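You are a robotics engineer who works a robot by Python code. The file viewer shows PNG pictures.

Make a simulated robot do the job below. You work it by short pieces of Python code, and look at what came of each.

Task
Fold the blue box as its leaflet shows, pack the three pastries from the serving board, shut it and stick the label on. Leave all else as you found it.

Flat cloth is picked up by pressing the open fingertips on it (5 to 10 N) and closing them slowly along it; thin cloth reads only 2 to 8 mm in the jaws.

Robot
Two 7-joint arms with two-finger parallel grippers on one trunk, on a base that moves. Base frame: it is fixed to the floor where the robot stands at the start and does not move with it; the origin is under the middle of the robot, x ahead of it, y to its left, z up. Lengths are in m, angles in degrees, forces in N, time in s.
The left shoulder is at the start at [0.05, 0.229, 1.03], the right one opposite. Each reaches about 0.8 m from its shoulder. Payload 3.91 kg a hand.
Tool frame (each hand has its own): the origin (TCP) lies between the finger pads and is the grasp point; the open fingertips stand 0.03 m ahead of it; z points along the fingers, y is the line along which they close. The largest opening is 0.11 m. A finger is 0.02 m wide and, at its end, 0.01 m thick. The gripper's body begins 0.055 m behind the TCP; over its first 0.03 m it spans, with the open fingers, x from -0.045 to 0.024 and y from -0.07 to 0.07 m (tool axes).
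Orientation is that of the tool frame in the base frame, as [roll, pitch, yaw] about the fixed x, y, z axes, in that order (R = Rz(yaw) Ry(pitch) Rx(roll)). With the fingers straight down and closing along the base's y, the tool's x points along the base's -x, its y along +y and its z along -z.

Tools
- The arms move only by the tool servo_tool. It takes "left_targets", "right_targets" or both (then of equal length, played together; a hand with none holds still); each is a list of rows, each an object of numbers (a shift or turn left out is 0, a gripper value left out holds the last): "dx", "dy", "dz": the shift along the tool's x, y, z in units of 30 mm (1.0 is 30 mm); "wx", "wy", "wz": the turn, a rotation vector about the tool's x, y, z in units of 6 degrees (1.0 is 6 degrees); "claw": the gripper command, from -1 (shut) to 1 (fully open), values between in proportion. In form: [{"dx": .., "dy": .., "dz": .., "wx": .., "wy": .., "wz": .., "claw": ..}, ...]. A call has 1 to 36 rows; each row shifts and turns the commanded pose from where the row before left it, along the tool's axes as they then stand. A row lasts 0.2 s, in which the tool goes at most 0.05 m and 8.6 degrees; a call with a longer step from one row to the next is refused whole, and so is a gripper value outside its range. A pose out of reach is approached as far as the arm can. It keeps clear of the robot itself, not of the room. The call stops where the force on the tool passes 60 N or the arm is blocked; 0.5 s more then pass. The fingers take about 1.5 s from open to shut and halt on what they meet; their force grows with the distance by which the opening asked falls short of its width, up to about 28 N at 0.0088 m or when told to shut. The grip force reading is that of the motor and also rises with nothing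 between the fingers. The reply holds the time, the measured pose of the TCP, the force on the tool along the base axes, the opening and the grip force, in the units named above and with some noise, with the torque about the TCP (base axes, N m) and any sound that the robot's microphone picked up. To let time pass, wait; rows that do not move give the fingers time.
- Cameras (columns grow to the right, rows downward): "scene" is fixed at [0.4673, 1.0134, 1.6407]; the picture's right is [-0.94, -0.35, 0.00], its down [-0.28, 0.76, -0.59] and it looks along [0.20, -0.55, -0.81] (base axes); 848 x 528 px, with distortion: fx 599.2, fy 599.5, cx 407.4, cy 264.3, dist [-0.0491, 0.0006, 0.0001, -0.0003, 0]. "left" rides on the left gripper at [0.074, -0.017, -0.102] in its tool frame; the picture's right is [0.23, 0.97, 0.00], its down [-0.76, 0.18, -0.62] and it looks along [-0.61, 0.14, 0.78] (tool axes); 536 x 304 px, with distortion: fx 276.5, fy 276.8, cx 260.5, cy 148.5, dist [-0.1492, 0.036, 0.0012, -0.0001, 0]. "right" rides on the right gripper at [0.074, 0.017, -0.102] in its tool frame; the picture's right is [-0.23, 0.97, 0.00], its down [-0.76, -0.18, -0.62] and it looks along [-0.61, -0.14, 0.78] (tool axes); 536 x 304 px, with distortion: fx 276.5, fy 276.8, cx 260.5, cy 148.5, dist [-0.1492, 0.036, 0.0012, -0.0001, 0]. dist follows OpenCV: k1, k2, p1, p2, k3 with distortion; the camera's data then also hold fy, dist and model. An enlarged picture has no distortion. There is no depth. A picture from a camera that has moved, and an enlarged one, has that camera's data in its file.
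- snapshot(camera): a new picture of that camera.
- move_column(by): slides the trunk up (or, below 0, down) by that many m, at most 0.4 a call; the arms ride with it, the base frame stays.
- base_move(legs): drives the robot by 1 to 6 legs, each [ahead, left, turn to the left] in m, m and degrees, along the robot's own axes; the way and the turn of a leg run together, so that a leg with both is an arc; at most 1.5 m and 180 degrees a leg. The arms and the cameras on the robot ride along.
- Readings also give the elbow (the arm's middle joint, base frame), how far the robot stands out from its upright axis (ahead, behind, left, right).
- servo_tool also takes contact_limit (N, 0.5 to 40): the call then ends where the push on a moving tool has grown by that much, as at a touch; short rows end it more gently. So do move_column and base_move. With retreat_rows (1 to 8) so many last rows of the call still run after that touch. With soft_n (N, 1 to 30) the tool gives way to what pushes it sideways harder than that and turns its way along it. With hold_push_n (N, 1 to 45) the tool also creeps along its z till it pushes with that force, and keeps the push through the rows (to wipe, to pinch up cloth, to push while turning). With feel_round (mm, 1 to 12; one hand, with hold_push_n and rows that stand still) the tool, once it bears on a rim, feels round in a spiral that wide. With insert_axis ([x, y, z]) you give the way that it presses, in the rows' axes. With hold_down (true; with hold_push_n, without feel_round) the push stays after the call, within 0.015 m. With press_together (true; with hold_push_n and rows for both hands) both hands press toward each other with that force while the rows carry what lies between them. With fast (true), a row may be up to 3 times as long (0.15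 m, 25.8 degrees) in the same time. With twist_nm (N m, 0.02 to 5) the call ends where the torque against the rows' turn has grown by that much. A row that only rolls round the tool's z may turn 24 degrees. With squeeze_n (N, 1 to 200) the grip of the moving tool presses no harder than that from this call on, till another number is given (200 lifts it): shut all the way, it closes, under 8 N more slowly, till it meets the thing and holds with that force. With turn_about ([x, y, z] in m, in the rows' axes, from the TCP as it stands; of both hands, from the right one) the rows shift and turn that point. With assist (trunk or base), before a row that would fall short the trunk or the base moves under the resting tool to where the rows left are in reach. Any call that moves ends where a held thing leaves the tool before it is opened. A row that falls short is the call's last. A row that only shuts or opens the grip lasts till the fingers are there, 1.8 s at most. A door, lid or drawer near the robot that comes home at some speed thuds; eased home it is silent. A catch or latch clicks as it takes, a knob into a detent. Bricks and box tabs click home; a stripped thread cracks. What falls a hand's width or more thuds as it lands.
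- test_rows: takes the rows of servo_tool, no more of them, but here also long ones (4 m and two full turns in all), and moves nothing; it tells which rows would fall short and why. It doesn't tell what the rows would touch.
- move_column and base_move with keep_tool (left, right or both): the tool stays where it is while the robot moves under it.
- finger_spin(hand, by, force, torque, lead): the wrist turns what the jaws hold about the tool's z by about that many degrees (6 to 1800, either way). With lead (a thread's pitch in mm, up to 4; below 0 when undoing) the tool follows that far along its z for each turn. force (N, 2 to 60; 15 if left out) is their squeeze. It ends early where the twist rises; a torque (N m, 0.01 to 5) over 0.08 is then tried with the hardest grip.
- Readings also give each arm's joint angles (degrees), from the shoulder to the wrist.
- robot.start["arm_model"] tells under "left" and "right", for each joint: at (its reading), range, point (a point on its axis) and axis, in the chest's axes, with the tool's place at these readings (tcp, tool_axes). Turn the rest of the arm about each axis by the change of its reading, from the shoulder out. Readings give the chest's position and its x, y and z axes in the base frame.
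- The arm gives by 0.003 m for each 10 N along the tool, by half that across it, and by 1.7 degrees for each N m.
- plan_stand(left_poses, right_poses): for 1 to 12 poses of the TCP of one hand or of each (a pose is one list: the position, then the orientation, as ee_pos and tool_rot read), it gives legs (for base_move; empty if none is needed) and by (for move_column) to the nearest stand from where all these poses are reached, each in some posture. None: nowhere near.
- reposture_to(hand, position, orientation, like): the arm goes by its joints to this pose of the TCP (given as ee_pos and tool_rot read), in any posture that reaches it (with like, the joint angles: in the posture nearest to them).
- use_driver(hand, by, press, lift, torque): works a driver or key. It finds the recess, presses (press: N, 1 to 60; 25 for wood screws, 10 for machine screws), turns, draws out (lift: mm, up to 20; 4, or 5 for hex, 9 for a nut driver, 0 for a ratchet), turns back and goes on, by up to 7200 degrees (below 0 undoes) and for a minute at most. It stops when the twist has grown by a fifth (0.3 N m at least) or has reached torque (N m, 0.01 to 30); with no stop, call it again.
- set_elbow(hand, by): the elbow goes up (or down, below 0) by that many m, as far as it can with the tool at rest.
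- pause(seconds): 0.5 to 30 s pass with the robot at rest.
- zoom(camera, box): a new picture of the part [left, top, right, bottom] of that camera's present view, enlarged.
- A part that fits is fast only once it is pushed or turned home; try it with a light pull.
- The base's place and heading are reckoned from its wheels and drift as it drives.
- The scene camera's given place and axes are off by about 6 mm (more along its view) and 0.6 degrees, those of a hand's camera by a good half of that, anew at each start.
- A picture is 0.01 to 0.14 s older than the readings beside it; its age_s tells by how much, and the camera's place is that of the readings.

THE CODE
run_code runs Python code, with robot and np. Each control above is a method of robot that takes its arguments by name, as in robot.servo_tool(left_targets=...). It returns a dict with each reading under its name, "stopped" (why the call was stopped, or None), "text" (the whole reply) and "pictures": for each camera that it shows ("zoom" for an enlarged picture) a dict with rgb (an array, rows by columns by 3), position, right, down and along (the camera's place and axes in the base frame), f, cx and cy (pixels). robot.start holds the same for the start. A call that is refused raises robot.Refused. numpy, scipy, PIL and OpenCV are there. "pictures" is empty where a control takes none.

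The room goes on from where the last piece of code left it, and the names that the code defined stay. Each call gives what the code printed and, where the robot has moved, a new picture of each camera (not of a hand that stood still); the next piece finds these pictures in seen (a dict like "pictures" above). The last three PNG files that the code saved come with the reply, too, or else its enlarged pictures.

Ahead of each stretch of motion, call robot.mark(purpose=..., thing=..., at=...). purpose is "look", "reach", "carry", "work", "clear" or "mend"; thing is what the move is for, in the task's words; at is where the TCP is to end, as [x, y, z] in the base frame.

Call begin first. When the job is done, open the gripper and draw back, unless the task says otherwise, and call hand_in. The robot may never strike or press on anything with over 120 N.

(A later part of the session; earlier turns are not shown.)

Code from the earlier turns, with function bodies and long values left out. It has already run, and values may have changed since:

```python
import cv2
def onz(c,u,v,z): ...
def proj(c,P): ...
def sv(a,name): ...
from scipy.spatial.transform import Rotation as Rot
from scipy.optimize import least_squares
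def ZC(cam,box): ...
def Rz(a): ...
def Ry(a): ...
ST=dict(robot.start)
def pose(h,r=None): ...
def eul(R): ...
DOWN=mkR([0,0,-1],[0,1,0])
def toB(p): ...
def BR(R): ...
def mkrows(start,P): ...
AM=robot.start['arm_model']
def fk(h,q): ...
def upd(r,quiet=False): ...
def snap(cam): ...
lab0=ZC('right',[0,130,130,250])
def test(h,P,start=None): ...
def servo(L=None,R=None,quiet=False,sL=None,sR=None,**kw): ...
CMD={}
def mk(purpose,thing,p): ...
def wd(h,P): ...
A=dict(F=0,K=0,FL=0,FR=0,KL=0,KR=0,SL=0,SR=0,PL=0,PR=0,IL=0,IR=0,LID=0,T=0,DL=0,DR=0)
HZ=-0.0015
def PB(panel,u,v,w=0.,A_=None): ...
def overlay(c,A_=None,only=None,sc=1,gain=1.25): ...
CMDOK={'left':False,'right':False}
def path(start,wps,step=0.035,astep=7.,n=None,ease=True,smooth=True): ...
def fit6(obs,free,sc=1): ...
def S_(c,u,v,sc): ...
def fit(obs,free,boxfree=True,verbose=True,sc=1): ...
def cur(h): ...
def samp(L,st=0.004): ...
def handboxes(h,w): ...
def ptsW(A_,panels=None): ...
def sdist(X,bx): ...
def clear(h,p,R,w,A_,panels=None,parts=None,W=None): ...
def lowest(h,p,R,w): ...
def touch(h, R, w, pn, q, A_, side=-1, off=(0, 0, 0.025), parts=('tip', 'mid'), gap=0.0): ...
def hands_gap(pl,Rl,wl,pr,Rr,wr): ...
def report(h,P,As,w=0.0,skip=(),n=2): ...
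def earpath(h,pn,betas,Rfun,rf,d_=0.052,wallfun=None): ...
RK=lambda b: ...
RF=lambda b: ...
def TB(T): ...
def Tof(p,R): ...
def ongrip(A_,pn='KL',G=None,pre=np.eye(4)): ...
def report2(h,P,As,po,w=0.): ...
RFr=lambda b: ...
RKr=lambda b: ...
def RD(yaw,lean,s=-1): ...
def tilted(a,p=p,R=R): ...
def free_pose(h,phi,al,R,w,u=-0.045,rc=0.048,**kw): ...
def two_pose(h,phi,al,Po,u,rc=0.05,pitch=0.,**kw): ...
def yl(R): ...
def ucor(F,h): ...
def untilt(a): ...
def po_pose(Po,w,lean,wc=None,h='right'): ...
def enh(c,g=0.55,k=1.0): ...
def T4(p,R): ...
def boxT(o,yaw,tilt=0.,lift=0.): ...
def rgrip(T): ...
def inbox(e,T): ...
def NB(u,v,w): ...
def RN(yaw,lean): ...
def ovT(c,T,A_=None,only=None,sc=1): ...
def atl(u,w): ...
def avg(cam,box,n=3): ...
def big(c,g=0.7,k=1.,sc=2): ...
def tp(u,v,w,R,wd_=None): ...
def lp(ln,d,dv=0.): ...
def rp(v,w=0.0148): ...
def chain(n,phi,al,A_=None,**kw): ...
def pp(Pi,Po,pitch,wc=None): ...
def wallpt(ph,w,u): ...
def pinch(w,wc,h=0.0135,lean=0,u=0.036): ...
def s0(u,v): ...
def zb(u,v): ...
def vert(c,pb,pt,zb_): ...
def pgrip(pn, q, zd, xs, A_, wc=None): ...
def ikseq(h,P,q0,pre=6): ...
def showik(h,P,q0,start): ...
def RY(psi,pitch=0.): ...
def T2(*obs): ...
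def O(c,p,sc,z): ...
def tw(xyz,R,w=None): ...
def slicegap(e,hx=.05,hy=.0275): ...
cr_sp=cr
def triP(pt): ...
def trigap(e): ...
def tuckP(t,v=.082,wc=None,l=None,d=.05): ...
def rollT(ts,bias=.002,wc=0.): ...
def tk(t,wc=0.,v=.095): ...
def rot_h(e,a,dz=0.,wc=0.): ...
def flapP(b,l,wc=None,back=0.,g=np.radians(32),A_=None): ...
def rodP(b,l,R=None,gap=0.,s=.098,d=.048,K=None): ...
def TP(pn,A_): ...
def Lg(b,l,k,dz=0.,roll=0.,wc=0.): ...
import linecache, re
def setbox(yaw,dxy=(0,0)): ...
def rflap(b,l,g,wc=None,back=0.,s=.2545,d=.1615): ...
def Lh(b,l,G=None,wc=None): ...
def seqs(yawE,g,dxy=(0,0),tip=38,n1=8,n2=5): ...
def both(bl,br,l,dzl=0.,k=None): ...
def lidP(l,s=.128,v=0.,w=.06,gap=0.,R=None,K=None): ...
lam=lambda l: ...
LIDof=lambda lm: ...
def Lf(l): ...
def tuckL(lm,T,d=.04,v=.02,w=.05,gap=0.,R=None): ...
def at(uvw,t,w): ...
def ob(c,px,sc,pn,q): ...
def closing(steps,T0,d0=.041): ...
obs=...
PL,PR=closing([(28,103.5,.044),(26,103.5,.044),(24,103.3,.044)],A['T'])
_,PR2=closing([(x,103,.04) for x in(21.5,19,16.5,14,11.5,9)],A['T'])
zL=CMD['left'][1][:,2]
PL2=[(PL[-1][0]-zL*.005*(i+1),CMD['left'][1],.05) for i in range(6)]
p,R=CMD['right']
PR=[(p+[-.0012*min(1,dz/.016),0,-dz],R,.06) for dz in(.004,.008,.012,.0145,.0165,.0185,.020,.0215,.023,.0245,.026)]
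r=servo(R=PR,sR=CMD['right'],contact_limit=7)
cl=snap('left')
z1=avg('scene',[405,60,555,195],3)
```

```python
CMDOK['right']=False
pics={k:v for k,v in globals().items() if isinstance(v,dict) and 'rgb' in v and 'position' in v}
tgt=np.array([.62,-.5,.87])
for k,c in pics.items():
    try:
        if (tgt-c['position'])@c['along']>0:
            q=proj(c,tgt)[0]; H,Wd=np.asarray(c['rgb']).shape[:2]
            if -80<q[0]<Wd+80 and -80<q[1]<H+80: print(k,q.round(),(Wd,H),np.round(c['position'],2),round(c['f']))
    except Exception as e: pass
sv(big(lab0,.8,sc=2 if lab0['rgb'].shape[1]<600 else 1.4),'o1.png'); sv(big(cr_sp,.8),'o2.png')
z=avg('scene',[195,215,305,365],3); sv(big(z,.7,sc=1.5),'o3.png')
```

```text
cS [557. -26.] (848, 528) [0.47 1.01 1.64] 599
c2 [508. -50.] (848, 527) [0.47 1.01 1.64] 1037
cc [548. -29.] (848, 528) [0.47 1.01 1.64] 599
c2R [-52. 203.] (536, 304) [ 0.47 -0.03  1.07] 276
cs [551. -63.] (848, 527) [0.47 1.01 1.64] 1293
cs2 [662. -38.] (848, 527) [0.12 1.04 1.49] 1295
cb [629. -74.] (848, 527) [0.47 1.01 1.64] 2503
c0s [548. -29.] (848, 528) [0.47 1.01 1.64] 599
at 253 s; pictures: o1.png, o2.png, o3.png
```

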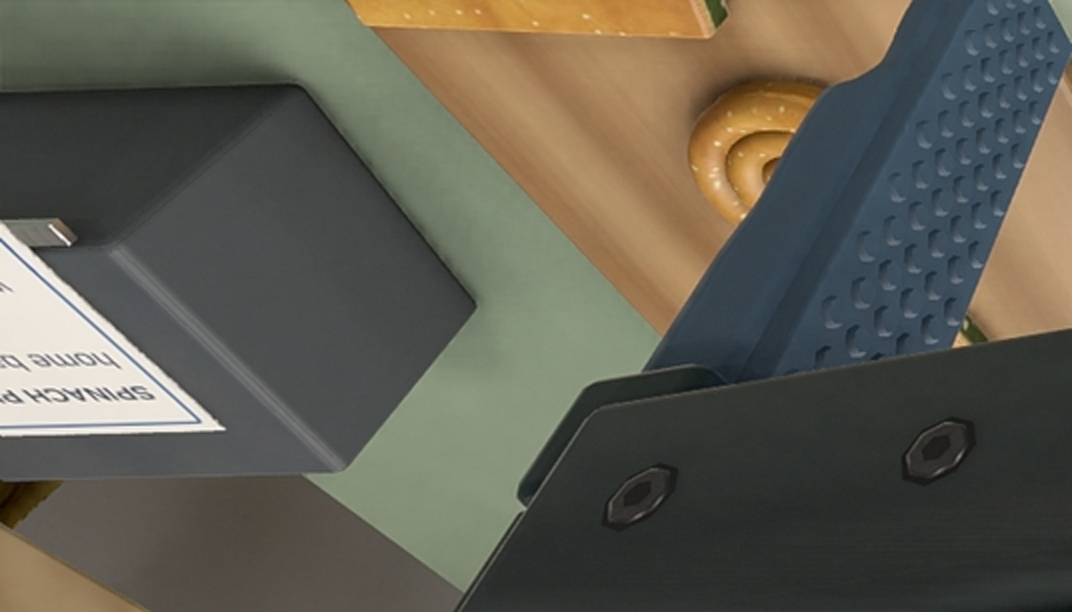

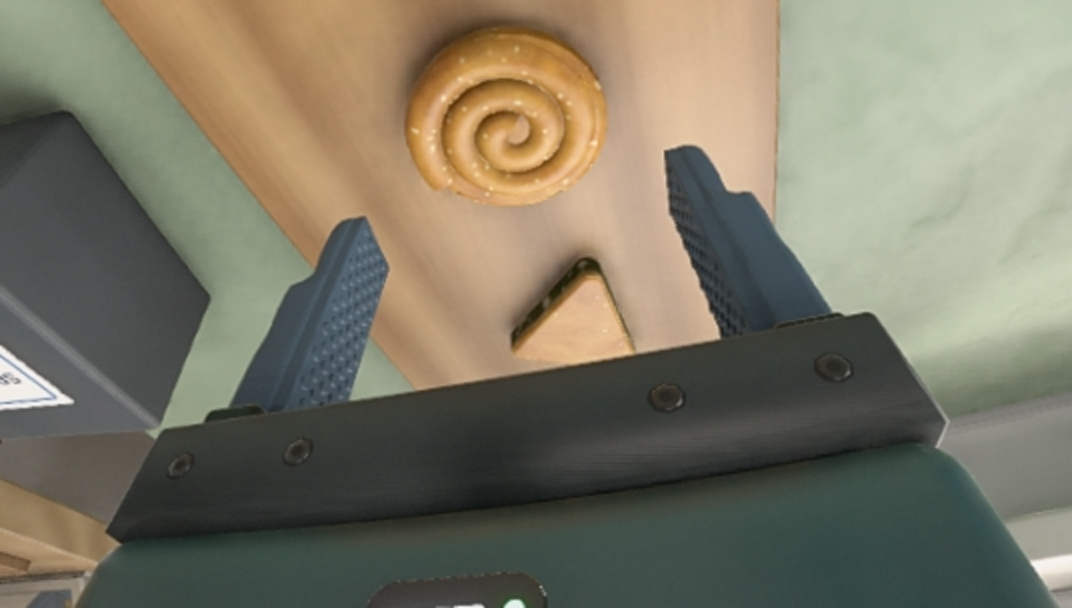

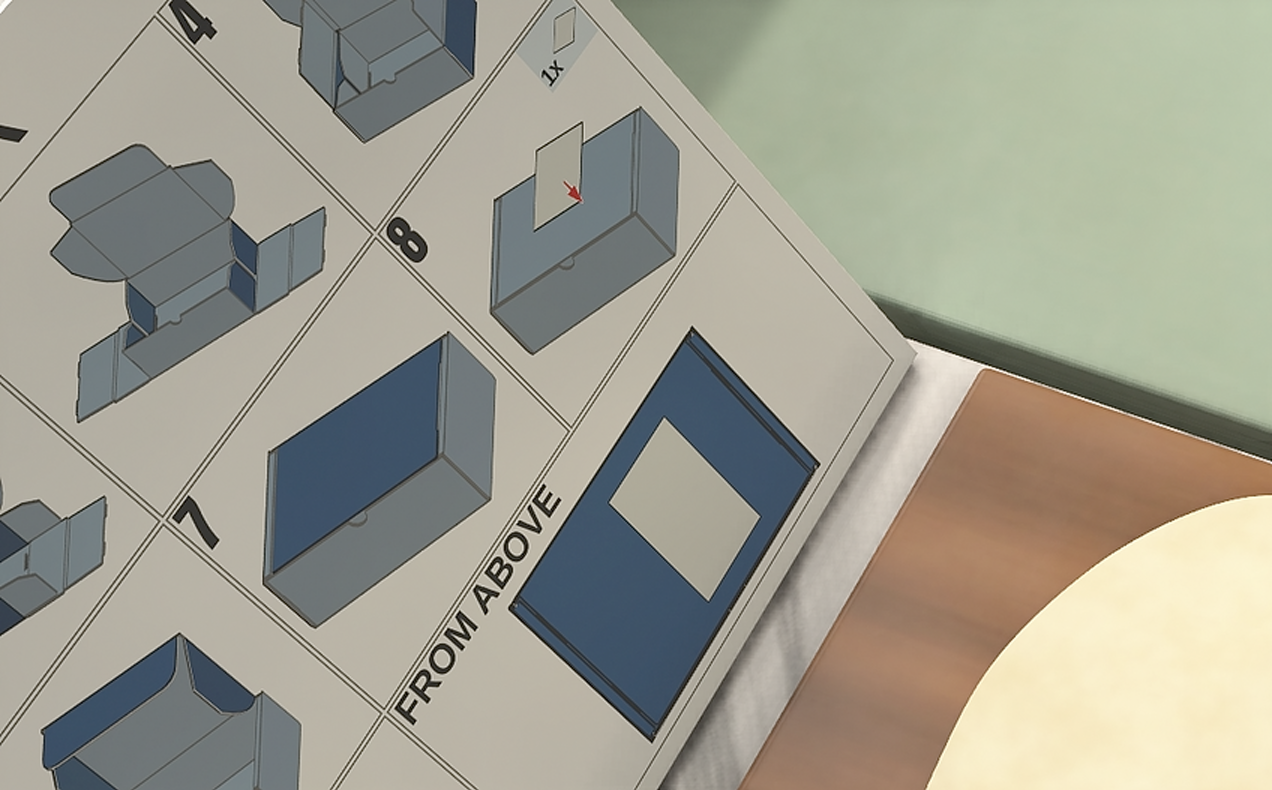

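```python
z=avg('scene',[215,268,295,360],4); sv(big(z,.7,sc=1.5),'o3.png')
Hm=cv2.getPerspectiveTransform(np.float32([(693,327),(820,465),(653,742),(509,607)]),np.float32([(.0785,-.122),(-.0785,-.122),(-.0785,.122),(.0785,.122)]))
Lc=cv2.perspectiveTransform(np.float32([[(664,417),(762,518),(709,602),(608,502)]]),Hm)[0]; print(Lc.round(4),Lc.mean(0))
print('label corner',T2((lab0,(225,431),2),(cr_sp,(74,403),2)))
print('disp top back',T2((lab0,(343,471),2),(cr_sp,(155,425),2)))
print('base front',O(lab0,(300,85),2,.76),O(cr_sp,(68,112),2,.76),'base back',O(lab0,(477,305),2,.76),O(cr_sp,(210,297),2,.76))
for zt in(.86,.87,.88,.89,.90): print(zt,'top front',O(lab0,(107,245),2,zt).round(3),'label edge',O(lab0,(0,225),2,zt).round(3),O(lab0,(225,431),2,zt).round(3),'strip',O(lab0,(75,235),2,zt).round(3))
```

```text
[[ 0.0579 -0.0566]
 [-0.0586 -0.0575]
 [-0.0573  0.0183]
 [ 0.0585  0.0189]] [ 0.0001 -0.0192]
label corner (array([ 0.6906, -0.4726,  0.8414]), [0.0005, 0.0005])
disp top back (array([ 0.7302, -0.4784,  0.8286]), [0.0001, 0.0001])
base front [ 0.623  -0.4513  0.76  ] [ 0.6242 -0.4522  0.76  ] base back [ 0.7264 -0.4724  0.76  ] [ 0.7278 -0.4726  0.76  ]
0.86 top front [ 0.605 -0.402  0.86 ] label edge [ 0.593 -0.42   0.86 ] [ 0.673 -0.437  0.86 ] strip [ 0.6   -0.406  0.86 ]
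0.87 top front [ 0.598 -0.384  0.87 ] label edge [ 0.587 -0.402  0.87 ] [ 0.663 -0.418  0.87 ] strip [ 0.594 -0.388  0.87 ]
0.88 top front [ 0.592 -0.366  0.88 ] label edge [ 0.581 -0.383  0.88 ] [ 0.653 -0.398  0.88 ] strip [ 0.588 -0.37   0.88 ]
0.89 top front [ 0.586 -0.349  0.89 ] label edge [ 0.576 -0.365  0.89 ] [ 0.644 -0.379  0.89 ] strip [ 0.582 -0.352  0.89 ]
0.9 top front [ 0.579 -0.331  0.9  ] label edge [ 0.57  -0.346  0.9  ] [ 0.634 -0.36   0.9  ] strip [ 0.576 -0.335  0.9  ]
at 253 s; pictures: o3.png
```

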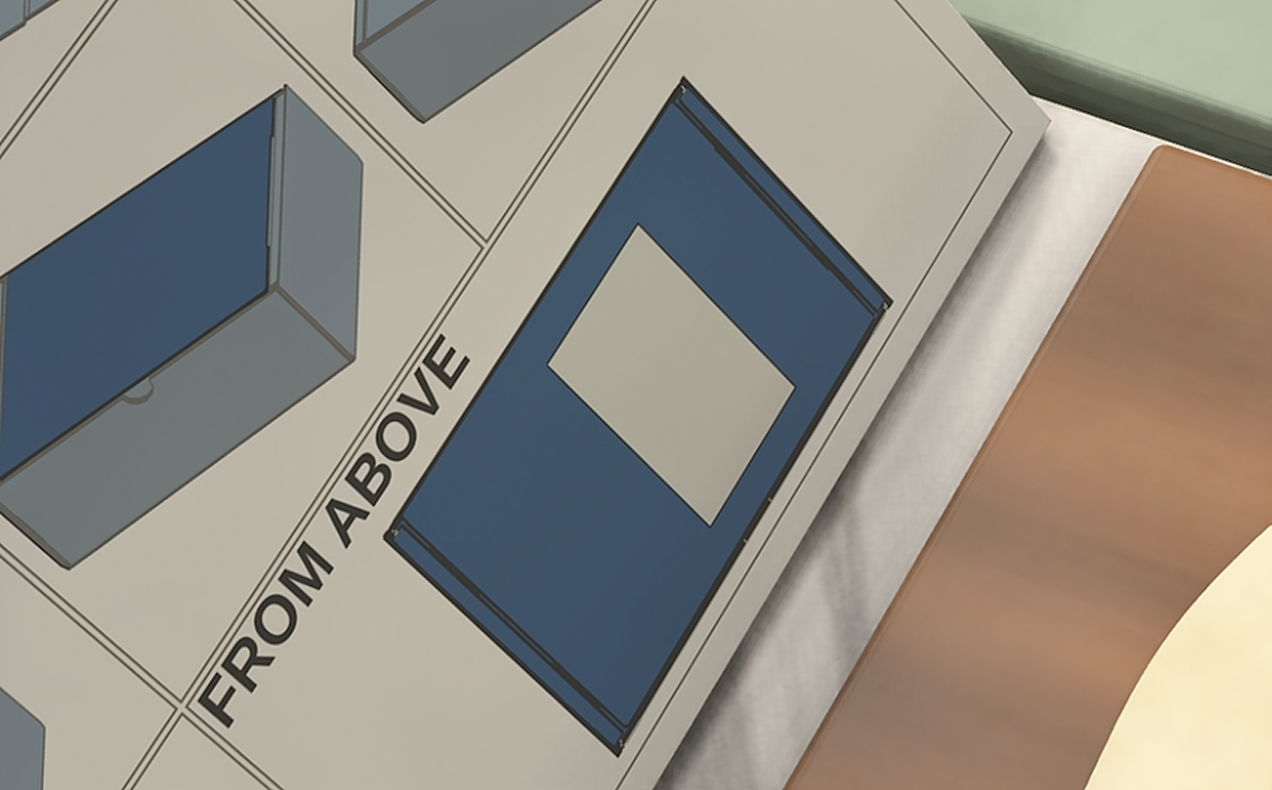

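```python
def RL(psi,pitch): return Rz(psi)@Ry(-pitch)@Rz(-90)@DOWN
print(RL(0,80).round(2))
def camat(h,p,R,ref=None):
    c=ref or snap(h); p0,R0=pose(h); D=R@R0.T; d=dict(c); d['position']=p+D@(c['position']-p0)
    for k in('right','down','along'): d[k]=D@c[k]
    return d
refR=snap('right'); refL=snap('left')
a=np.array([np.cos(np.radians(-11)),np.sin(np.radians(-11)),0]); b=np.array([-a[1],a[0],0])
bl=np.array([.695,-.482,.836]); LC=np.array([bl,bl-b*.076,bl-b*.076-a*.116,bl-a*.116]); fe=(LC[2]+LC[3])/2; print(fe)
p0,R0=pose('right')
for tip,psi,pit in(((.53,-.43,.94),-15,55),((.52,-.45,.92),-13,62),((.50,-.46,.90),-11,68)):
    R=RL(psi,pit); p=np.array(tip)-R[:,2]*.03; print(tip,proj(camat('right',p,R,refR),LC).round(),lowest('right',p,R,.03))
Rg=RL(-11,80); G=(fe+a*.014-Rg[:,2]*.03,Rg,.03); print(lowest('right',*G))
W=[(p0+[0,0,.035],R0,.06),tw((.60,-.12,.94),Rz(15)@Ry(-15)@RY(-180),.05),tw((.52,-.45,.92),RL(-13,62),.03),(G[0]-a*.045+[0,0,.005],Rg,.03),G]
P=path((p0,R0),W,step=.04,astep=8); print(len(P))
Wp=[(G[0]-a*.03+[0,0,.06],Rg),tw((.56,-.25,.92),RL(-5,75)),tw((.60,.0,.89),RL(0,72)),tw((.615,.03,.85),RL(0,75))]
P2=path(G[:2],Wp,step=.04)
q=ikseq('right',P+P2,ST['right_joint angles'])
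for i in list(range(0,len(q),3))+[len(P)-1,len(q)-1]: print(i,q[i][0].round(),round(q[i][1],1),wd('right',[(P+P2)[i]]))
test('right',P[1::2]+[P[-1]]+P2[1::2]+[P2[-1]])
```

```text
[[-0.    0.17  0.98]
 [ 1.    0.    0.  ]
 [-0.    0.98 -0.17]]
[ 0.5739 -0.4972  0.836 ]
(0.53, -0.43, 0.94) [[272.  22.]
 [287.  77.]
 [235. 134.]
 [209.  74.]] (np.float64(0.1596359141800453), 'tip-')
(0.52, -0.45, 0.92) [[265.  11.]
 [280.  70.]
 [234. 126.]
 [207.  57.]] (np.float64(0.138020204491084), 'tip-')
(0.5, -0.46, 0.9) [[268.   2.]
 [281.  62.]
 [245. 113.]
 [220.  38.]] (np.float64(0.11621052916634522), 'rail')
(np.float64(0.03167162992095651), 'rail')
21
0 [ 103.   12. -117.   85.  -75.   67.   68.] 0.0 [0.475]
3 [ 114.   31. -118.  106.  -81.   66.   62.] 0.0 [0.397]
6 [ 122.   55. -124.  123.  -93.   66.   48.] 0.0 [0.328]
9 [ 129.   79. -131.  136. -116.   74.   25.] 0.0 [0.266]
12 [ 122.  113. -125.  140. -137.   67.  -17.] 0.0 [0.245]
15 [ 110.  129. -121.  130. -141.   33.  -49.] 0.0 [0.292]
18 [ 130.  137. -146.  106. -154.   -2.  -61.] 0.0 [0.4]
21 [ 149.  145. -145.  100.  -88.   14. -139.] 0.0 [0.422]
24 [ 140.  147. -140.  122. -129.   20.  -93.] 0.0 [0.331]
27 [ 137.  147. -147.  139. -150.   31.  -73.] 15.9 [0.253]
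30 [ 124.  109. -147.  144. -164.   35.  -27.] 37.5 [0.214]
33 [ -29.  -23.   -3.  140. -164.   37. -125.] 11.2 [0.243]
36 [ -28.  -23.  -13.  121. -164.   17. -130.] 15.1 [0.331]
20 [ 153.  147. -147.   96.  -85.   15. -146.] 0.1 [0.437]
37 [ -27.  -23.  -13.  117. -164.   13. -131.] 14.0 [0.348]
right 20 right hand would fall short: row 10, 16, 17, 18, 19, 20 (row 10: joint 3 at its end (1 is at the shoulder); short by 0.022 m and 3.0 degrees; the last pose is in reach with the trunk moved by 0.1 m; with assist the robot looks for a place from which the rows are in reach)
at 253 s; pictures: scene
```

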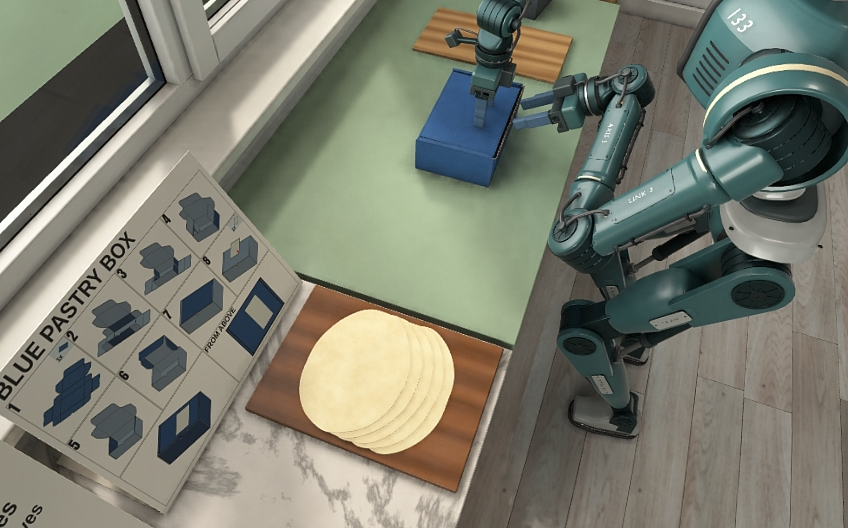

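```python
def trial(dx,dy,dz,pit=78,show=True,psi2=0):
    sh=np.array([dx,dy,dz]); Rg=RL(-11,pit); G=(fe+a*.014-Rg[:,2]*.03,Rg,.03)
    st=(p0+[0,0,.04]+sh,R0)
    W=[tw((.53,-.45,.92),RL(-13,62),.03),(G[0]-a*.045+[0,0,.005],Rg,.03),G]
    P=[st]+path(st,W,step=.09,astep=16,ease=False)
    Wp=[(G[0]-a*.01+[0,0,.06],Rg),tw((.62,-.25,.92),RL(-5,72)),tw((.62,.0,.89),RL(psi2,70)),tw((.615,.03,.85),RL(psi2,72))]
    P2=path(G[:2],Wp,step=.07,ease=False)
    PP=[(e[0]-sh,e[1],.03) for e in P+P2]
    t=robot.test_rows(right_targets=mkrows((p0,R0),PP))
    print((dx,dy,dz),len(P),len(PP),t['text'][:230].replace('\n',' '))
    if show:
        q=ikseq('right',PP,ST['right_joint angles'])
        print('    pick',q[len(P)-1][0].round(),wd('right',[PP[len(P)-1]]),'place',q[-1][0].round(),round(q[-1][1],1),wd('right',[PP[-1]]))
for d in((0,0,.1),(-.1,0,0),(-.1,-.1,0),(-.1,-.2,0),(-.05,-.2,0),(-.05,-.15,.05),(-.1,-.2,-.1),(-.15,-.15,-.1),(0,-.2,0),(0,-.2,.1)): trial(*d)
print(robot.plan_stand(right_poses=[list(G[0])+list(eul(G[1])),list(P2[-1][0])+list(eul(P2[-1][1]))],left_poses=[[.68,.03,.87,180,20,180]]))
```

```text
(0, 0, 0.1) 10 19 right hand would fall short: row 7, 8, 9, 10, 11, 12, 13, 14, 15, 16, 17, 18, 19 (row 7: joint 3, 5 at its end (1 is at the shoulder); short by 0.031 m and 8.0 degrees; another posture of the arm reaches the last pose; with assist
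    pick [ 161.  147. -147.   76.  -68.   33. -170.] [0.498] place [  81.   -6. -147.  102. -164.   97.   60.] 6.8 [0.413]
(-0.1, 0, 0) 10 19 right hand would fall short: row 9, 10, 11, 12, 13, 14, 15, 16, 17, 18, 19 (row 9: joint 3, 5 at its end (1 is at the shoulder); short by 0.04 m and 7.0 degrees; the last pose is in reach with the trunk moved by -0.1 m; with assis
    pick [ 117.   90. -147.   90. -164.    5.  -11.] [0.481] place [  -4.  -23.   -4.  103. -164.   22. -126.] 16.2 [0.409]
(-0.1, -0.1, 0) 9 18 right hand would fall short: row 7, 12, 13, 14, 15, 16, 17, 18 (row 7: joint 5 at its end (1 is at the shoulder); short by 0.02 m and 6.0 degrees; the last pose is in reach with the trunk moved by -0.1 m; with assist the robot loo
    pick [ -10.   32.   13.  100. -164.   18.  -72.] [0.424] place [  -2.  -23.  -14.   91. -164.   11. -125.] 24.3 [0.462]
(-0.1, -0.2, 0) 9 18 right hand would fall short: row 7, 8, 9, 10, 11, 12, 13, 15, 16, 17, 18 (row 7: joint 3, 5 at its end (1 is at the shoulder); short by 0.014 m and 5.0 degrees; the last pose is in reach with the trunk moved by -0.05 m; with assis
    pick [  -3.   -3.   24.  110. -156.   30. -116.] [0.384] place [   6.  -23.  -23.   77. -164.    3. -120.] 34.0 [0.528]
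(-0.05, -0.2, 0) 9 18 right hand would fall short: row 7, 8, 9, 10, 11, 12, 13, 14, 15, 16, 17, 18 (row 7: joint 4 at its end (1 is at the shoulder); short by 0.038 m and 14.0 degrees; the last pose is in reach with the trunk moved by -0.05 m; with ass
    pick [ -16.    6.   18.  117. -164.   26.  -95.] [0.351] place [  57.  -12.  -98.   77.  -13.  -91. -172.] 0.0 [0.502]
(-0.05, -0.15, 0.05) 9 18 right hand would fall short: row 6, 7, 8, 9, 10, 11, 12, 13, 14, 15, 16, 17, 18 (row 6: joint 3, 5 at its end (1 is at the shoulder); short by 0.004 m and 1.0 degrees; the last pose is in reach with the trunk moved by -0.25 m; wit
    pick [ 112.   90. -147.  112. -164.   22.  -10.] [0.405] place [   1.  -23.  -36.   70. -106.  -40. -172.] 16.8 [0.49]
(-0.1, -0.2, -0.1) 9 18 right hand would fall short: row 8, 9, 10, 11, 12, 13 (row 8: joint 5 at its end (1 is at the shoulder); short by 0.037 m and 7.0 degrees; another posture of the arm reaches the last pose; with assist the robot looks for a place f
    pick [   5.   -3.   25.  123. -164.   50. -108.] [0.328] place [ 103.  -21. -125.   79. -142.   79.   33.] 0.0 [0.496]
(-0.15, -0.15, -0.1) 9 18 right hand would fall short: row 8, 9, 10, 11, 12, 13, 14, 15 (row 8: joint 5 at its end (1 is at the shoulder); short by 0.029 m and 5.0 degrees; another posture of the arm reaches the last pose; with assist the robot looks for a
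    pick [   7.   22.   15.  109. -164.   42.  -84.] [0.388] place [ 102.  -12. -126.   80. -148.   73.   31.] 0.0 [0.493]
(0, -0.2, 0) 9 18 right hand would fall short: row 5, 6, 7, 8, 9, 10, 11, 12, 13, 15, 16, 17, 18 (row 5: joint 4 at its end (1 is at the shoulder); short by 0.009 m and 2.0 degrees; the last pose is in reach with the trunk moved by -0.1 m; with ass
    pick [ -18.  -12.   32.  124. -137.   34. -133.] [0.322] place [  54.  -12. -100.   84.  -16.  -99. -172.] 0.0 [0.479]
(0, -0.2, 0.1) 9 18 right hand would fall short: row 6, 7, 8, 9, 10, 11, 12, 13, 14, 15, 16, 17, 18 (row 6: joint 4, 5 at its end (1 is at the shoulder); short by 0.013 m and 4.0 degrees; the last pose is in reach with the trunk moved by -0.2 m; with
    pick [  79.   33. -147.  106. -164.   99.   59.] [0.405] place [  69.  -23. -132.   73. -164.   88.   40.] 9.6 [0.531]
{'stopped': None, 'text': 'legs: [[-0.075, -0.075, 0.0], [0.0, 0.0, -15.0]]\nby: -0.1', 'legs': [[-0.075, -0.075, 0.0], [0.0, 0.0, -15.0]], 'by': -0.1, 'pictures': {}}
at 253 s; pictures: scene
```

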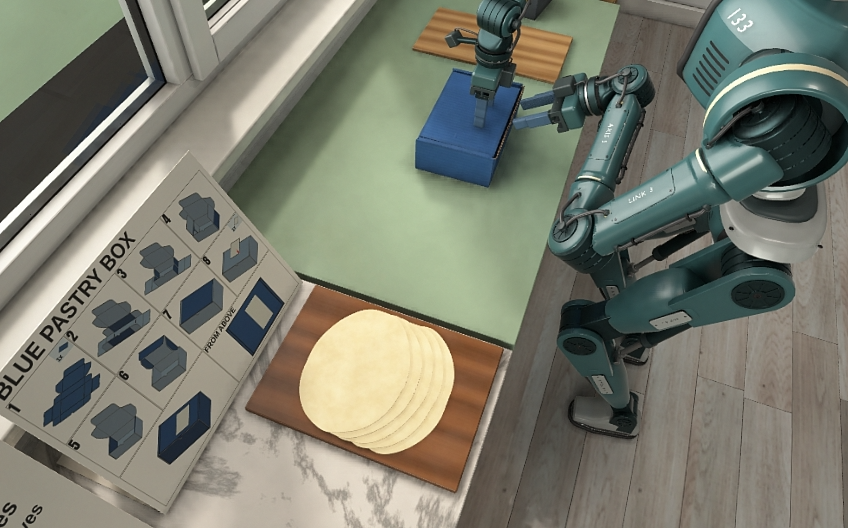

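```python
lo,hi=np.array(AM['right']['range']).T; mid=(lo+hi)/2; half=(hi-lo)/2
def RL(psi,pitch,roll=-90): return Rz(psi)@Ry(-pitch)@Rz(roll)@DOWN
def ikc(h,p,R,q0,ch,wm=.15):
    lo,hi=np.array(AM[h]['range']).T; mid=(lo+hi)/2; half=(hi-lo)/2
    def f(q):
        x,Bm,_=fk(h,q); return np.concatenate([(x+ch-p)*300,np.degrees(Rot.from_matrix(R.T@Bm).as_rotvec()),wm*((q-mid)/half)**3*3,(q-q0)*.002])
    s=least_squares(f,np.clip(q0,lo+.1,hi-.1),bounds=(lo,hi),max_nfev=60); return s.x,np.linalg.norm(s.fun[:6])
def marg(q,h='right'):
    lo,hi=np.array(AM[h]['range']).T; return np.minimum(q-lo,hi-q).min()
ch0=np.array(ST['chest position']); rng=np.random.default_rng(0)
import time; t0=time.time()
for d in((0,0,0),(-.08,-.08,0),(-.08,-.15,-.05)):
  for roll in(-90,90):
    ch=ch0+d; Rg=RL(-11,78,roll); G=(fe+a*.014-Rg[:,2]*.03,Rg)
    Wp=[(G[0]-a*.01+[0,0,.06],Rg),tw((.64,-.25,.92),RL(-5,70,roll)),tw((.63,.0,.89),RL(0,68,roll)),tw((.615,.03,.85),RL(0,70,roll))]
    P2=path(G,Wp,step=.09,ease=False); seen_=[]
    for q0 in([40,60,-60,100,-100,-30,0],[40,60,-60,100,80,30,0],[40,60,-60,100,-100,-30,140],[40,60,-60,100,80,30,-140]):
        q,e=ikc('right',G[0],G[1],np.array(q0,float),ch)
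        if e>.5 or any(abs(q-s).max()<15 for s in seen_): continue
        seen_.append(q); Q=[q]; E=0
        for w in P2: q,e=ikc('right',w[0],w[1],q,ch); Q.append(q); E=max(E,e)
        print(d,roll,'err %.1f'%E,'margin %.0f'%min(marg(x) for x in Q),Q[0].round(),Q[len(Q)//2].round(),Q[-1].round())
print(time.time()-t0)
```

```text
(0, 0, 0) -90 err 0.0 margin 0 [  12.   94.  -69.   97.  -70.  -47. -103.] [  62.   76.  -93.  135.  -12.  -64. -172.] [  78.   17. -123.  120.   -3. -101. -149.]
(0, 0, 0) -90 err 1.4 margin 0 [ 15.  94. -72.  97. 110.  47.  76.] [ 109.   68. -147.  135.  164.   67.   28.] [  0.   9. -46. 120. 135.  65. -40.]
(0, 0, 0) -90 err 0.0 margin 9 [-38.  48.  26.  97.  24.   1. 121.] [ -8.  14.   5. 135.   5. -58. 102.] [ -5.   3. -40. 120. -46. -59. 133.]
(0, 0, 0) 90 err 0.0 margin 9 [ 14.  94. -71.  97. -70. -47.  76.] [ 23.  73. -51. 135. -10. -61.  -4.] [  6.  14. -52. 120. -43. -70. -34.]
(0, 0, 0) 90 err 3.8 margin 0 [  14.   94.  -71.   97.  110.   47. -103.] [ 109.   68. -147.  135.  164.   67. -152.] [  55.   26. -101.  120.  161.   97. -172.]
(-0.08, -0.08, 0) -90 err 0.0 margin 7 [  31.   82.  -75.  100.  -51.  -42. -131.] [  91.   49. -120.  120.   -0.  -71. -159.] [  81.    3. -120.   97.    8.  -88. -149.]
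(-0.08, -0.08, 0) -90 err 4.0 margin 0 [ 17.  81. -58. 100. 129.  40.  47.] [  9.   8. -13. 120. 164.  61. -67.] [ 18.  -2. -51.  97. 137.  66. -34.]
(-0.08, -0.08, 0) -90 err 0.0 margin 19 [-16.  37.  14. 100.  14. -14. 115.] [  9.  10. -12. 120. -11. -61. 112.] [ 16.  -4. -48.  97. -45. -64. 144.]
(-0.08, -0.08, 0) 90 err 0.0 margin 23 [ 17.  81. -59. 100. -51. -40.  47.] [ 34.  46. -52. 120.  -8. -69. -21.] [ 29.   5. -63.  97. -35. -75. -22.]
(-0.08, -0.08, 0) 90 err 8.5 margin 0 [  31.   82.  -74.  100.  129.   42. -131.] [  61.   54.  -89.  120.  164.   70. -172.] [  57.   11.  -96.   96.  164.   87. -172.]
(-0.08, -0.15, -0.05) -90 err 0.0 margin 1 [  29.   82.  -66.  116.  -34.  -49. -152.] [ 104.   34. -124.  121.   14.  -79. -154.] [  88.   -8. -117.   90.   19.  -89. -152.]
(-0.08, -0.15, -0.05) -90 err 5.0 margin 0 [ 26.  82. -62. 116. 146.  48.  28.] [ 17.   1. -21. 121. 159.  73. -67.] [ 28. -11. -57.  90. 139.  76. -32.]
(-0.08, -0.15, -0.05) -90 err 0.0 margin 12 [-13.  29.  14. 116.   8. -30. 114.] [ 19.   6. -24. 121. -19. -75. 118.] [ 29. -11. -57.  90. -41. -76. 148.]
(-0.08, -0.15, -0.05) 90 err 0.0 margin 16 [ 22.  82. -59. 116. -34. -48.  27.] [ 41.  33. -53. 121.  -7. -83. -28.] [ 42.  -5. -71.  90. -28. -85. -19.]
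(-0.08, -0.15, -0.05) 90 err 57.2 margin 0 [-61. 117.   7. 116. -33. -65.  57.] [-66. 147.  47. 123.  17. -72.  33.] [-66. 147.  53. 125.  19. -44.  27.]
(-0.08, -0.15, -0.05) 90 err 13.7 margin 0 [  40.   83.  -78.  116.  145.   50. -150.] [  66.   43.  -92.  121.  164.   81. -172.] [  60.   -1.  -94.   89.  164.   91. -172.]
12.926277875900269
at 253 s; pictures: none, as the robot has not moved
```

```python
cS=snap('scene'); print('table corner',onz(cS,618,4,.76))
RR=lambda psi,pit: RL(psi,pit,90)
for tip,psi,pit in(((.51,-.50,.90),-11,65),((.50,-.50,.89),-11,68),((.515,-.495,.885),-11,68),((.53,-.49,.85),-11,78)):
    R=RR(psi,pit); p=np.array(tip)-R[:,2]*.03; print(tip,proj(camat('right',p,R,refR),LC).round().tolist(),lowest('right',p,R,.03))
LK=tw((.505,-.495,.895),RR(-11,66))
qE,e=ikc('right',LK[0],LK[1],np.array([14,94,-71,97,-70,-47,76.]),ch0); print(qE.round(),e)
S1=(p0+[-.005,-.03,.06],R0,.03)
qS=ikseq('right',[S1],ST['right_joint angles'])[0][0]
def show(qS,qE):
  for t in np.linspace(0,1,9):
    q=qS+(qE-qS)*t; x,Rm,pts=fk('right',q); x=x+ch0
    print(round(t,2),(x+Rm[:,2]*.03).round(3),Rm[:,2].round(2),'elbow',(pts[3]+ch0).round(2),'low %.3f'%lowest('right',x,Rm,.03)[0],hands_gap(*pose('left'),.05,x,Rm,.03)[0])
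show(qS,qE)
q2,e=ikc('right',LK[0],LK[1],np.array([60,100,-90,110,-70,-30,60.]),ch0,wm=0.); print(q2.round(),e); show(qS,q2)
```

```text
table corner [ 0.4285 -0.6145  0.76  ]
(0.51, -0.5, 0.9) [[256.0, 67.0], [239.0, 5.0], [292.0, 15.0], [307.0, 101.0]] (np.float64(0.11742682897643186), 'tip+')
(0.5, -0.5, 0.89) [[254.0, 67.0], [237.0, 6.0], [281.0, 19.0], [298.0, 102.0]] (np.float64(0.10621052916634521), 'rail')
(0.515, -0.495, 0.885) [[253.0, 66.0], [234.0, 1.0], [281.0, 13.0], [299.0, 103.0]] (np.float64(0.10121052916634521), 'rail')
(0.53, -0.49, 0.85) [[251.0, 67.0], [231.0, -3.0], [251.0, 18.0], [276.0, 116.0]] (np.float64(0.048983637675481195), 'rail')
[ 16. 117. -79. 116. -70. -41.  84.] 0.0012027258951382456
0.0 [0.63  0.025 0.898] [ 0.01  0.   -1.  ] elbow [ 0.5  -0.23  1.21] low 0.138 0.054
0.12 [0.625 0.025 0.852] [-0.04  0.33 -0.94] elbow [ 0.48 -0.29  1.15] low 0.084 0.051
0.25 [0.627 0.002 0.819] [ 0.04  0.56 -0.82] elbow [ 0.45 -0.35  1.1 ] low 0.044 0.071
0.38 [ 0.631 -0.051  0.791] [ 0.23  0.66 -0.71] elbow [ 0.39 -0.39  1.07] low 0.013 0.121
0.5 [ 0.627 -0.133  0.769] [ 0.45  0.62 -0.65] elbow [ 0.32 -0.43  1.06] low -0.011 0.194
0.62 [ 0.607 -0.235  0.761] [ 0.65  0.45 -0.62] elbow [ 0.26 -0.45  1.08] low -0.020 0.262
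0.75 [ 0.572 -0.34   0.777] [ 0.78  0.22 -0.58] elbow [ 0.21 -0.46  1.13] low -0.005 0.332
0.88 [ 0.533 -0.433  0.823] [ 0.86 -0.01 -0.52] elbow [ 0.18 -0.45  1.19] low 0.040 0.395
1.0 [ 0.505 -0.495  0.895] [ 0.9  -0.17 -0.41] elbow [ 0.18 -0.43  1.25] low 0.112 0.436
[  54.  117. -101.  116.  -72.  -24.   73.] 0.0002512891038216476
0.0 [0.63  0.025 0.898] [ 0.01  0.   -1.  ] elbow [ 0.5  -0.23  1.21] low 0.138 0.054
0.12 [0.638 0.004 0.868] [-0.    0.26 -0.97] elbow [ 0.48 -0.29  1.18] low 0.102 0.065
0.25 [ 0.646 -0.03   0.845] [ 0.08  0.46 -0.89] elbow [ 0.45 -0.35  1.14] low 0.073 0.092
0.38 [ 0.652 -0.08   0.828] [ 0.22  0.57 -0.79] elbow [ 0.4  -0.39  1.12] low 0.052 0.137
0.5 [ 0.651 -0.149  0.815] [ 0.41  0.57 -0.71] elbow [ 0.34 -0.43  1.1 ] low 0.037 0.198
0.62 [ 0.637 -0.232  0.811] [ 0.6   0.48 -0.64] elbow [ 0.27 -0.45  1.11] low 0.031 0.26
0.75 [ 0.608 -0.323  0.82 ] [ 0.76  0.3  -0.58] elbow [ 0.21 -0.46  1.13] low 0.038 0.323
0.88 [ 0.562 -0.414  0.846] [ 0.86  0.07 -0.51] elbow [ 0.15 -0.45  1.16] low 0.064 0.384
1.0 [ 0.505 -0.495  0.895] [ 0.9  -0.17 -0.41] elbow [ 0.1  -0.43  1.2 ] low 0.112 0.436
at 253 s; pictures: none, as the robot has not moved
```

```python
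print(ST['right_elbow'],ST['right_joint angles'])
def ike(h,p,R,q0,ch,ez):
    lo,hi=np.array(AM[h]['range']).T
    def f(q):
        x,Bm,pts=fk(h,q); return np.concatenate([(x+ch-p)*300,np.degrees(Rot.from_matrix(R.T@Bm).as_rotvec()),[(pts[3][2]+ch[2]-ez)*30],(q-q0)*.0005])
    s=least_squares(f,np.clip(q0,lo+.1,hi-.1),bounds=(lo,hi),max_nfev=80); return s.x,np.linalg.norm(s.fun[:6])
Rg=RR(-11,78); G=(fe+a*.014-Rg[:,2]*.03,Rg,.03)
LK=tw((.51,-.50,.915),RR(-11,62)); print(proj(camat('right',LK[0],LK[1],refR),LC).round().tolist())
MID=tw((.64,-.25,.92),RR(-5,70)); PLc=tw((.615,.03,.85),RR(0,70))
for nm,w,q in(('look',LK,[40,110,-90,116,-70,-30,75]),('pick',G,[14,94,-71,97,-70,-47,76]),('mid',MID,[23,73,-51,135,-10,-61,-4]),('place',PLc,[30,14,-70,120,-35,-80,-30])):
    q=np.array(q,float)
    for ez in(1.15,1.08,1.02,.96,.90):
        q,e=ike('right',w[0],w[1],q,ch0,ez); print(nm,ez,q.round(),round(e,2),(fk('right',q)[2][3]+ch0).round(2))
```

```text
[0.5115, -0.1911, 1.1813] [100.5, 11.2, -118.5, 84.7, -76.6, 65.0, 68.3]
[[259.0, 65.0], [242.0, 3.0], [302.0, 10.0], [315.0, 94.0]]
look 1.15 [  81.  123. -109.  117.   19.   -6.  -24.] 0.0 [ 0.05 -0.42  1.15]
look 1.08 [ 104.  129. -118.  117.   67.  -17.  -82.] 0.0 [ 0.03 -0.4   1.08]
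look 1.02 [ 120.  135. -121.  117.   70.  -29.  -93.] 0.0 [ 0.03 -0.38  1.02]
look 0.96 [ 134.  142. -123.  117.   69.  -42. -101.] 0.0 [ 0.05 -0.35  0.96]
look 0.9 [ 144.  147. -122.  117.   67.  -51. -106.] 0.09 [ 0.07 -0.33  0.92]
pick 1.15 [-35.  98. -28.  97. -67. -53.  80.] 0.0 [ 0.24 -0.46  1.15]
pick 1.08 [  97.   97. -147.   97.  -74.  -40.   73.] 0.05 [ 0.18 -0.46  1.11]
pick 1.02 [  97.   97. -147.   97.  -74.  -40.   73.] 0.15 [ 0.18 -0.46  1.11]
pick 0.96 [  97.   97. -147.   97.  -74.  -39.   73.] 0.25 [ 0.18 -0.46  1.11]
pick 0.9 [  97.   97. -147.   98.  -74.  -39.   73.] 0.37 [ 0.18 -0.46  1.11]
mid 1.15 [ 112.   76. -147.  133.  -15.  -59.   22.] 0.01 [ 0.29 -0.45  1.15]
mid 1.08 [ 30.  81. -59. 133. -12. -56.   5.] 0.0 [ 0.25 -0.45  1.08]
mid 1.02 [ -4.  70. -20. 133.  -8. -53. -12.] 0.0 [ 0.22 -0.44  1.02]
mid 0.96 [-11.  57.  -7. 133.  -2. -52. -30.] 0.0 [ 0.19 -0.41  0.96]
mid 0.9 [-12.  41.   2. 133.   4. -52. -50.] 0.0 [ 0.18 -0.35  0.9 ]
place 1.15 [  96.    0. -142.  120.   16.  -98.   57.] 0.0 [ 0.52 -0.14  1.15]
place 1.08 [  83.   14. -128.  120.    1. -101.   37.] 0.0 [ 0.51 -0.21  1.08]
place 1.02 [  69.   22. -115.  120.  -10. -100.   22.] 0.0 [ 0.48 -0.25  1.02]
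place 0.96 [  54.   26. -100.  120.  -20.  -96.    7.] 0.0 [ 0.44 -0.27  0.96]
place 0.9 [ 35.  26. -81. 120. -30. -89.  -9.] 0.0 [ 0.38 -0.27  0.9 ]
at 253 s; pictures: none, as the robot has not moved
```

```python
for d in((-.11,-.15,0),(-.13,-.13,0),(-.10,-.18,0)):
    ch=ch0+d; print('==',d)
    for nm,w,q in(('look',LK,[30,80,-60,116,-30,-30,20]),('pick',G,[17,70,-50,100,-45,-40,40]),('mid',MID,[34,40,-52,110,-8,-69,-21]),('place',PLc,[40,0,-70,90,-35,-80,-22])):
        q=np.array(q,float)
        for ez in(1.06,.99):
            q,e=ike('right',w[0],w[1],q,ch,ez); print(nm,ez,q.round(),round(e,2),(fk('right',q)[2][3]+ch).round(2))
d=np.array((-.11,-.15,0)); ch=ch0+d
def show(qS,qE,ch):
  for t in np.linspace(0,1,9):
    q=qS+(qE-qS)*t; x,Rm,pts=fk('right',q); x=x+ch
    print(round(t,2),(x+Rm[:,2]*.03).round(3),Rm[:,2].round(2),'elbow',(pts[3]+ch).round(2),'low %.3f'%lowest('right',x,Rm,.03)[0])
S1=(p0+[0,-.04,.10],R0,.03); qS=ikseq('right',[S1],ST['right_joint angles'])[0][0]; print(qS.round())
qE,e=ike('right',LK[0],LK[1],np.array([50,80,-80,116,-30,-30,20.]),ch,1.08); print(qE.round(),e); show(qS,qE,ch)
```

```text
== (-0.11, -0.15, 0)
look 1.06 [ 126.  102. -147.  129.    9.  -44.  -13.] 0.15 [ 0.06 -0.6   1.09]
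look 0.99 [ 127.  103. -147.  129.   10.  -43.  -14.] 0.57 [ 0.06 -0.6   1.08]
pick 1.06 [ 47.  74. -88. 104. -40. -49.  36.] 0.0 [ 0.17 -0.59  1.06]
pick 0.99 [  3.  65. -33. 104. -38. -38.  16.] 0.0 [ 0.12 -0.57  0.99]
mid 1.06 [ 73.  45. -96. 113.  -1. -73.   6.] 0.0 [ 0.32 -0.5   1.06]
mid 0.99 [ 52.  43. -71. 113.  -6. -72. -10.] 0.0 [ 0.29 -0.5   0.99]
place 1.06 [  78.   -8. -116.   78.   11.  -82.   25.] 0.0 [ 0.39 -0.24  1.06]
place 0.99 [ 63.  -3. -98.  78.  -6. -83.   9.] 0.0 [ 0.37 -0.26  0.99]
== (-0.13, -0.13, 0)
look 1.06 [ 127.   99. -147.  123.   11.  -40.  -13.] 0.18 [ 0.06 -0.59  1.1 ]
look 0.99 [ 127.  100. -147.  123.   12.  -39.  -14.] 0.55 [ 0.05 -0.59  1.09]
pick 1.06 [ 49.  73. -89.  98. -40. -45.  38.] 0.0 [ 0.16 -0.57  1.06]
pick 0.99 [  8.  64. -34.  98. -38. -34.  17.] 0.0 [ 0.11 -0.55  0.99]
mid 1.06 [ 72.  46. -94. 109.  -0. -68.   4.] 0.0 [ 0.29 -0.49  1.06]
mid 0.99 [ 51.  44. -68. 109.  -4. -67. -12.] 0.0 [ 0.27 -0.48  0.99]
place 1.06 [  78.   -4. -116.   78.    9.  -79.   24.] 0.0 [ 0.38 -0.24  1.06]
place 0.99 [ 63.  -0. -96.  78.  -7. -79.   8.] 0.0 [ 0.35 -0.26  0.99]
== (-0.1, -0.18, 0)
look 1.06 [ 123.   98. -147.  134.    4.  -49.   -5.] 0.21 [ 0.09 -0.64  1.1 ]
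look 0.99 [ 123.   99. -147.  134.    4.  -49.   -6.] 0.58 [ 0.08 -0.64  1.1 ]
pick 1.06 [ 52.  72. -95. 108. -38. -56.  34.] 0.0 [ 0.19 -0.62  1.06]
pick 0.99 [  6.  65. -38. 108. -38. -44.  15.] 0.0 [ 0.14 -0.6   0.99]
mid 1.06 [ 74.  40. -98. 113.  -0. -78.   8.] 0.0 [ 0.35 -0.51  1.06]
mid 0.99 [ 55.  39. -75. 113.  -7. -77.  -8.] 0.0 [ 0.32 -0.51  0.99]
place 1.06 [  78.  -14. -117.   74.   13.  -82.   25.] 0.0 [ 0.39 -0.24  1.06]
place 0.99 [ 63.  -9. -99.  74.  -6. -83.   9.] 0.0 [ 0.37 -0.26  0.99]
[ 111.   20. -114.   91.  -70.   74.   64.]
[ 126.  102. -147.  129.    9.  -44.  -13.] 0.03943237292581418
0.0 [ 0.525 -0.135  0.938] [ 0.01  0.   -1.  ] elbow [ 0.38 -0.39  1.23] low 0.178
0.12 [ 0.525 -0.142  0.941] [-0.01  0.29 -0.96] elbow [ 0.35 -0.44  1.23] low 0.173
0.25 [ 0.535 -0.152  0.957] [ 0.08  0.55 -0.83] elbow [ 0.32 -0.49  1.23] low 0.183
0.38 [ 0.555 -0.176  0.982] [ 0.26  0.71 -0.65] elbow [ 0.29 -0.53  1.22] low 0.203
0.5 [ 0.579 -0.221  1.006] [ 0.5   0.74 -0.46] elbow [ 0.25 -0.56  1.2 ] low 0.223
0.62 [ 0.596 -0.289  1.018] [ 0.73  0.61 -0.31] elbow [ 0.2  -0.59  1.18] low 0.225
0.75 [ 0.594 -0.369  1.008] [ 0.9   0.36 -0.25] elbow [ 0.15 -0.6   1.15] low 0.209
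0.88 [ 0.566 -0.446  0.972] [ 0.95  0.07 -0.31] elbow [ 0.11 -0.61  1.12] low 0.181
1.0 [ 0.51  -0.5    0.915] [ 0.87 -0.17 -0.47] elbow [ 0.06 -0.6   1.09] low 0.133
at 253 s; pictures: none, as the robot has not moved
```

```python
z=ZC('scene',[590,0,848,160]); sv(big(z,.8,sc=1.3),'o1.png')
for px in((640,15),(700,20),(760,27)): print(px,onz(cS,*px,0.).round(2))
d=np.array((-.125,-.135,0)); ch=ch0+d
def ikq1(p,R,q0,ch,q1):
    def f(q):
        x,Bm,pts=fk('right',q); return np.concatenate([(x+ch-p)*300,np.degrees(Rot.from_matrix(R.T@Bm).as_rotvec()),[(q[0]-q1)*.05]])
    s=least_squares(f,np.clip(q0,lo+.1,hi-.1),bounds=(lo,hi),max_nfev=80); return s.x,np.linalg.norm(s.fun[:6])
LK=tw((.505,-.497,.90),RR(-11,66))
S1=(p0+[0,-.03,.09],R0,.03); qS=ikseq('right',[S1],ST['right_joint angles'])[0][0]
for q1 in(90,75,60,45,30,10):
    qE,e=ikq1(LK[0],LK[1],np.array([q1,80,-q1-20,120,-20,-35,10.]),ch,q1)
    zs=[(fk('right',qS+(qE-qS)*t)[0]+ch)[2] for t in np.linspace(0,1,15)]
    print(qE.round(),round(e,2),'elbow',(fk('right',qE)[2][3]+ch).round(2),'min z %.3f max %.3f'%(min(zs),max(zs)),LK[0][2].round(3))
```

```text
(640, 15) [ 0.28 -1.96  0.  ]
(700, 20) [-0.01 -2.03  0.  ]
(760, 27) [-0.3  -2.09  0.  ]
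[  90.   94. -121.  124.  -10.  -41.   11.] 0.0 elbow [ 0.07 -0.59  1.12] min z 0.912 max 0.961 0.912
[  75.   94. -106.  124.  -11.  -41.   13.] 0.0 elbow [ 0.08 -0.59  1.13] min z 0.912 max 0.958 0.912
[ 60.  94. -92. 124. -12. -41.  14.] 0.0 elbow [ 0.08 -0.59  1.13] min z 0.912 max 0.958 0.912
[ 45.  94. -78. 124. -12. -42.  16.] 0.0 elbow [ 0.08 -0.59  1.14] min z 0.912 max 0.958 0.912
[ 30.  94. -63. 124. -13. -42.  18.] 0.0 elbow [ 0.09 -0.59  1.14] min z 0.910 max 0.958 0.912
[ 10.  96. -45. 124. -14. -42.  21.] 0.0 elbow [ 0.09 -0.59  1.15] min z 0.906 max 0.958 0.912
at 253 s; pictures: o1.png
```

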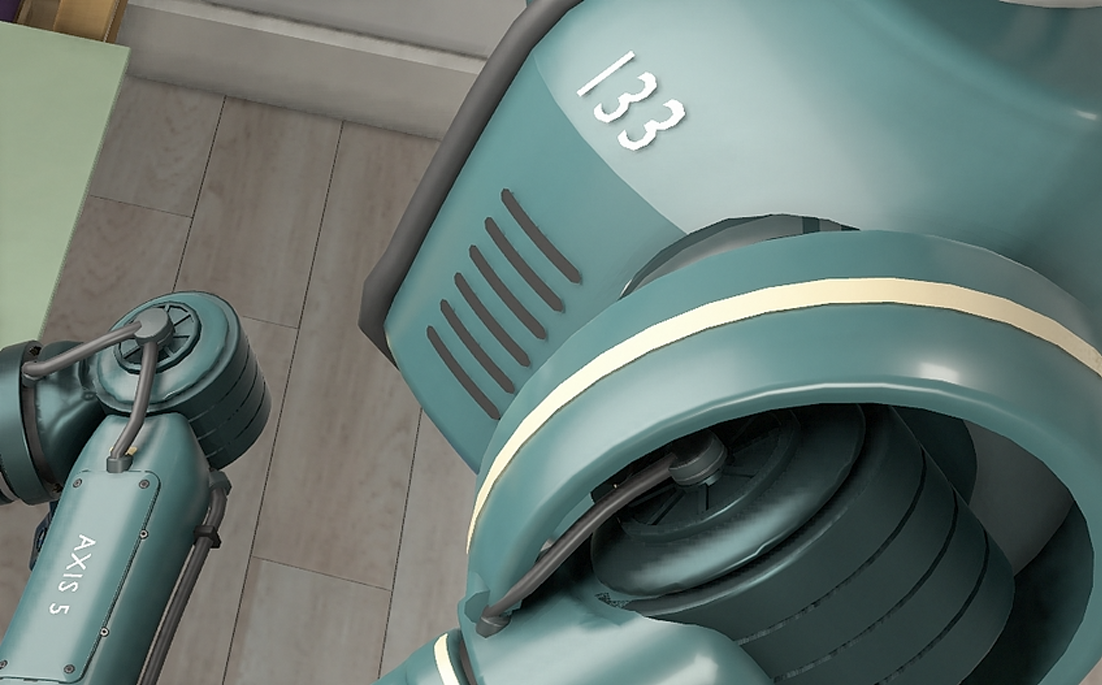

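```python
p0,R0=pose('right')
S1=(p0+[-.005,-.012,.075],R0,.03)
PR=path((p0,R0),[(p0+[0,0,.025],R0,.06),S1],step=.03)
mk('clear','lid of the blue box',S1[0])
r=servo(R=PR)
mk('reach','label',S1[0]+d)
r=upd(robot.base_move(legs=[[float(d[0]),float(d[1]),0.]]))
print(ST['robot x, y, heading'],ST['chest position'])
CMDOK['left']=CMDOK['right']=False
z1=avg('scene',[405,50,545,195],3); sv(big(z1,.8,sc=1.5),'o2.png')
```

```text
Traceback (most recent call last):
  File "code192", line 5, in <module>
    r=servo(R=PR)
  File "code18", line 29, in servo
    r=upd(robot.servo_tool(**a,**kw),quiet)
  File "code16", line 6, in upd
    if not quiet: show(r)
                  ~~~~^^^
TypeError: show() missing 2 required positional arguments: 'qE' and 'ch'
at 254 s; pictures: scene, right
```

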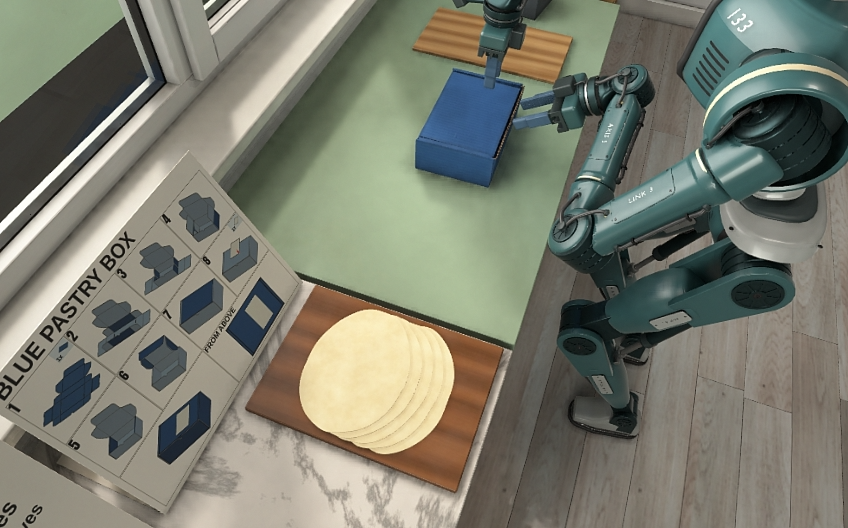

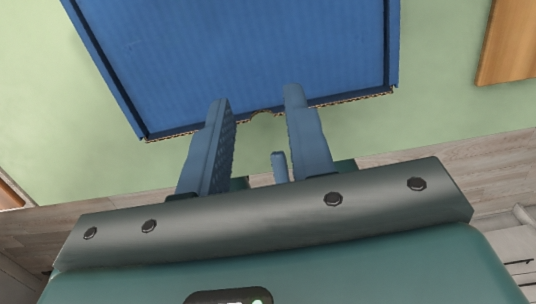

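```python
src=''.join(linecache.cache['code16'][2]); print(src[:1500])
import ast
found=None
for k in sorted([k for k in linecache.cache if re.fullmatch(r'code\d+',k)],key=lambda s:int(s[4:])):
    if int(k[4:])>160: break
    s_=''.join(linecache.cache[k][2])
    try: tr=ast.parse(s_)
    except Exception: continue
    for nd in tr.body:
        if isinstance(nd,ast.FunctionDef) and nd.name=='show': found=(k,ast.get_source_segment(s_,nd))
print(found[0]); print(found[1]); exec(found[1])
show(ST['last'])
```

```text
code16
t=253.8 stopped=None
 l tcp [0.5382 0.0718 0.889 ] tipB [-0.0986  0.0228  0.1101] rot [-179.1, 58.0, -179.6] F [0.0, 0.0, 0.3] T [-0.02, 0.01, -0.02] w 0.0500 g 0.0 q [  37   12  -80  124  -19 -106   74]
 r tcp [0.6294 0.0402 0.941 ] tipB [-0.0325 -0.0084  0.148 ] rot [-179.9, -0.6, -0.2] F [0.4, 0.2, -0.6] T [0.03, -0.01, 0.02] w 0.0301 g 0.0 q [ 108   16 -114   89  -72   72   67]
 right joints allow a turn about the tool's z of: [110.0, -240.0] | stops so far: 1, the hardest at 73 N
at 254 s; pictures: none, as the robot has not moved
```

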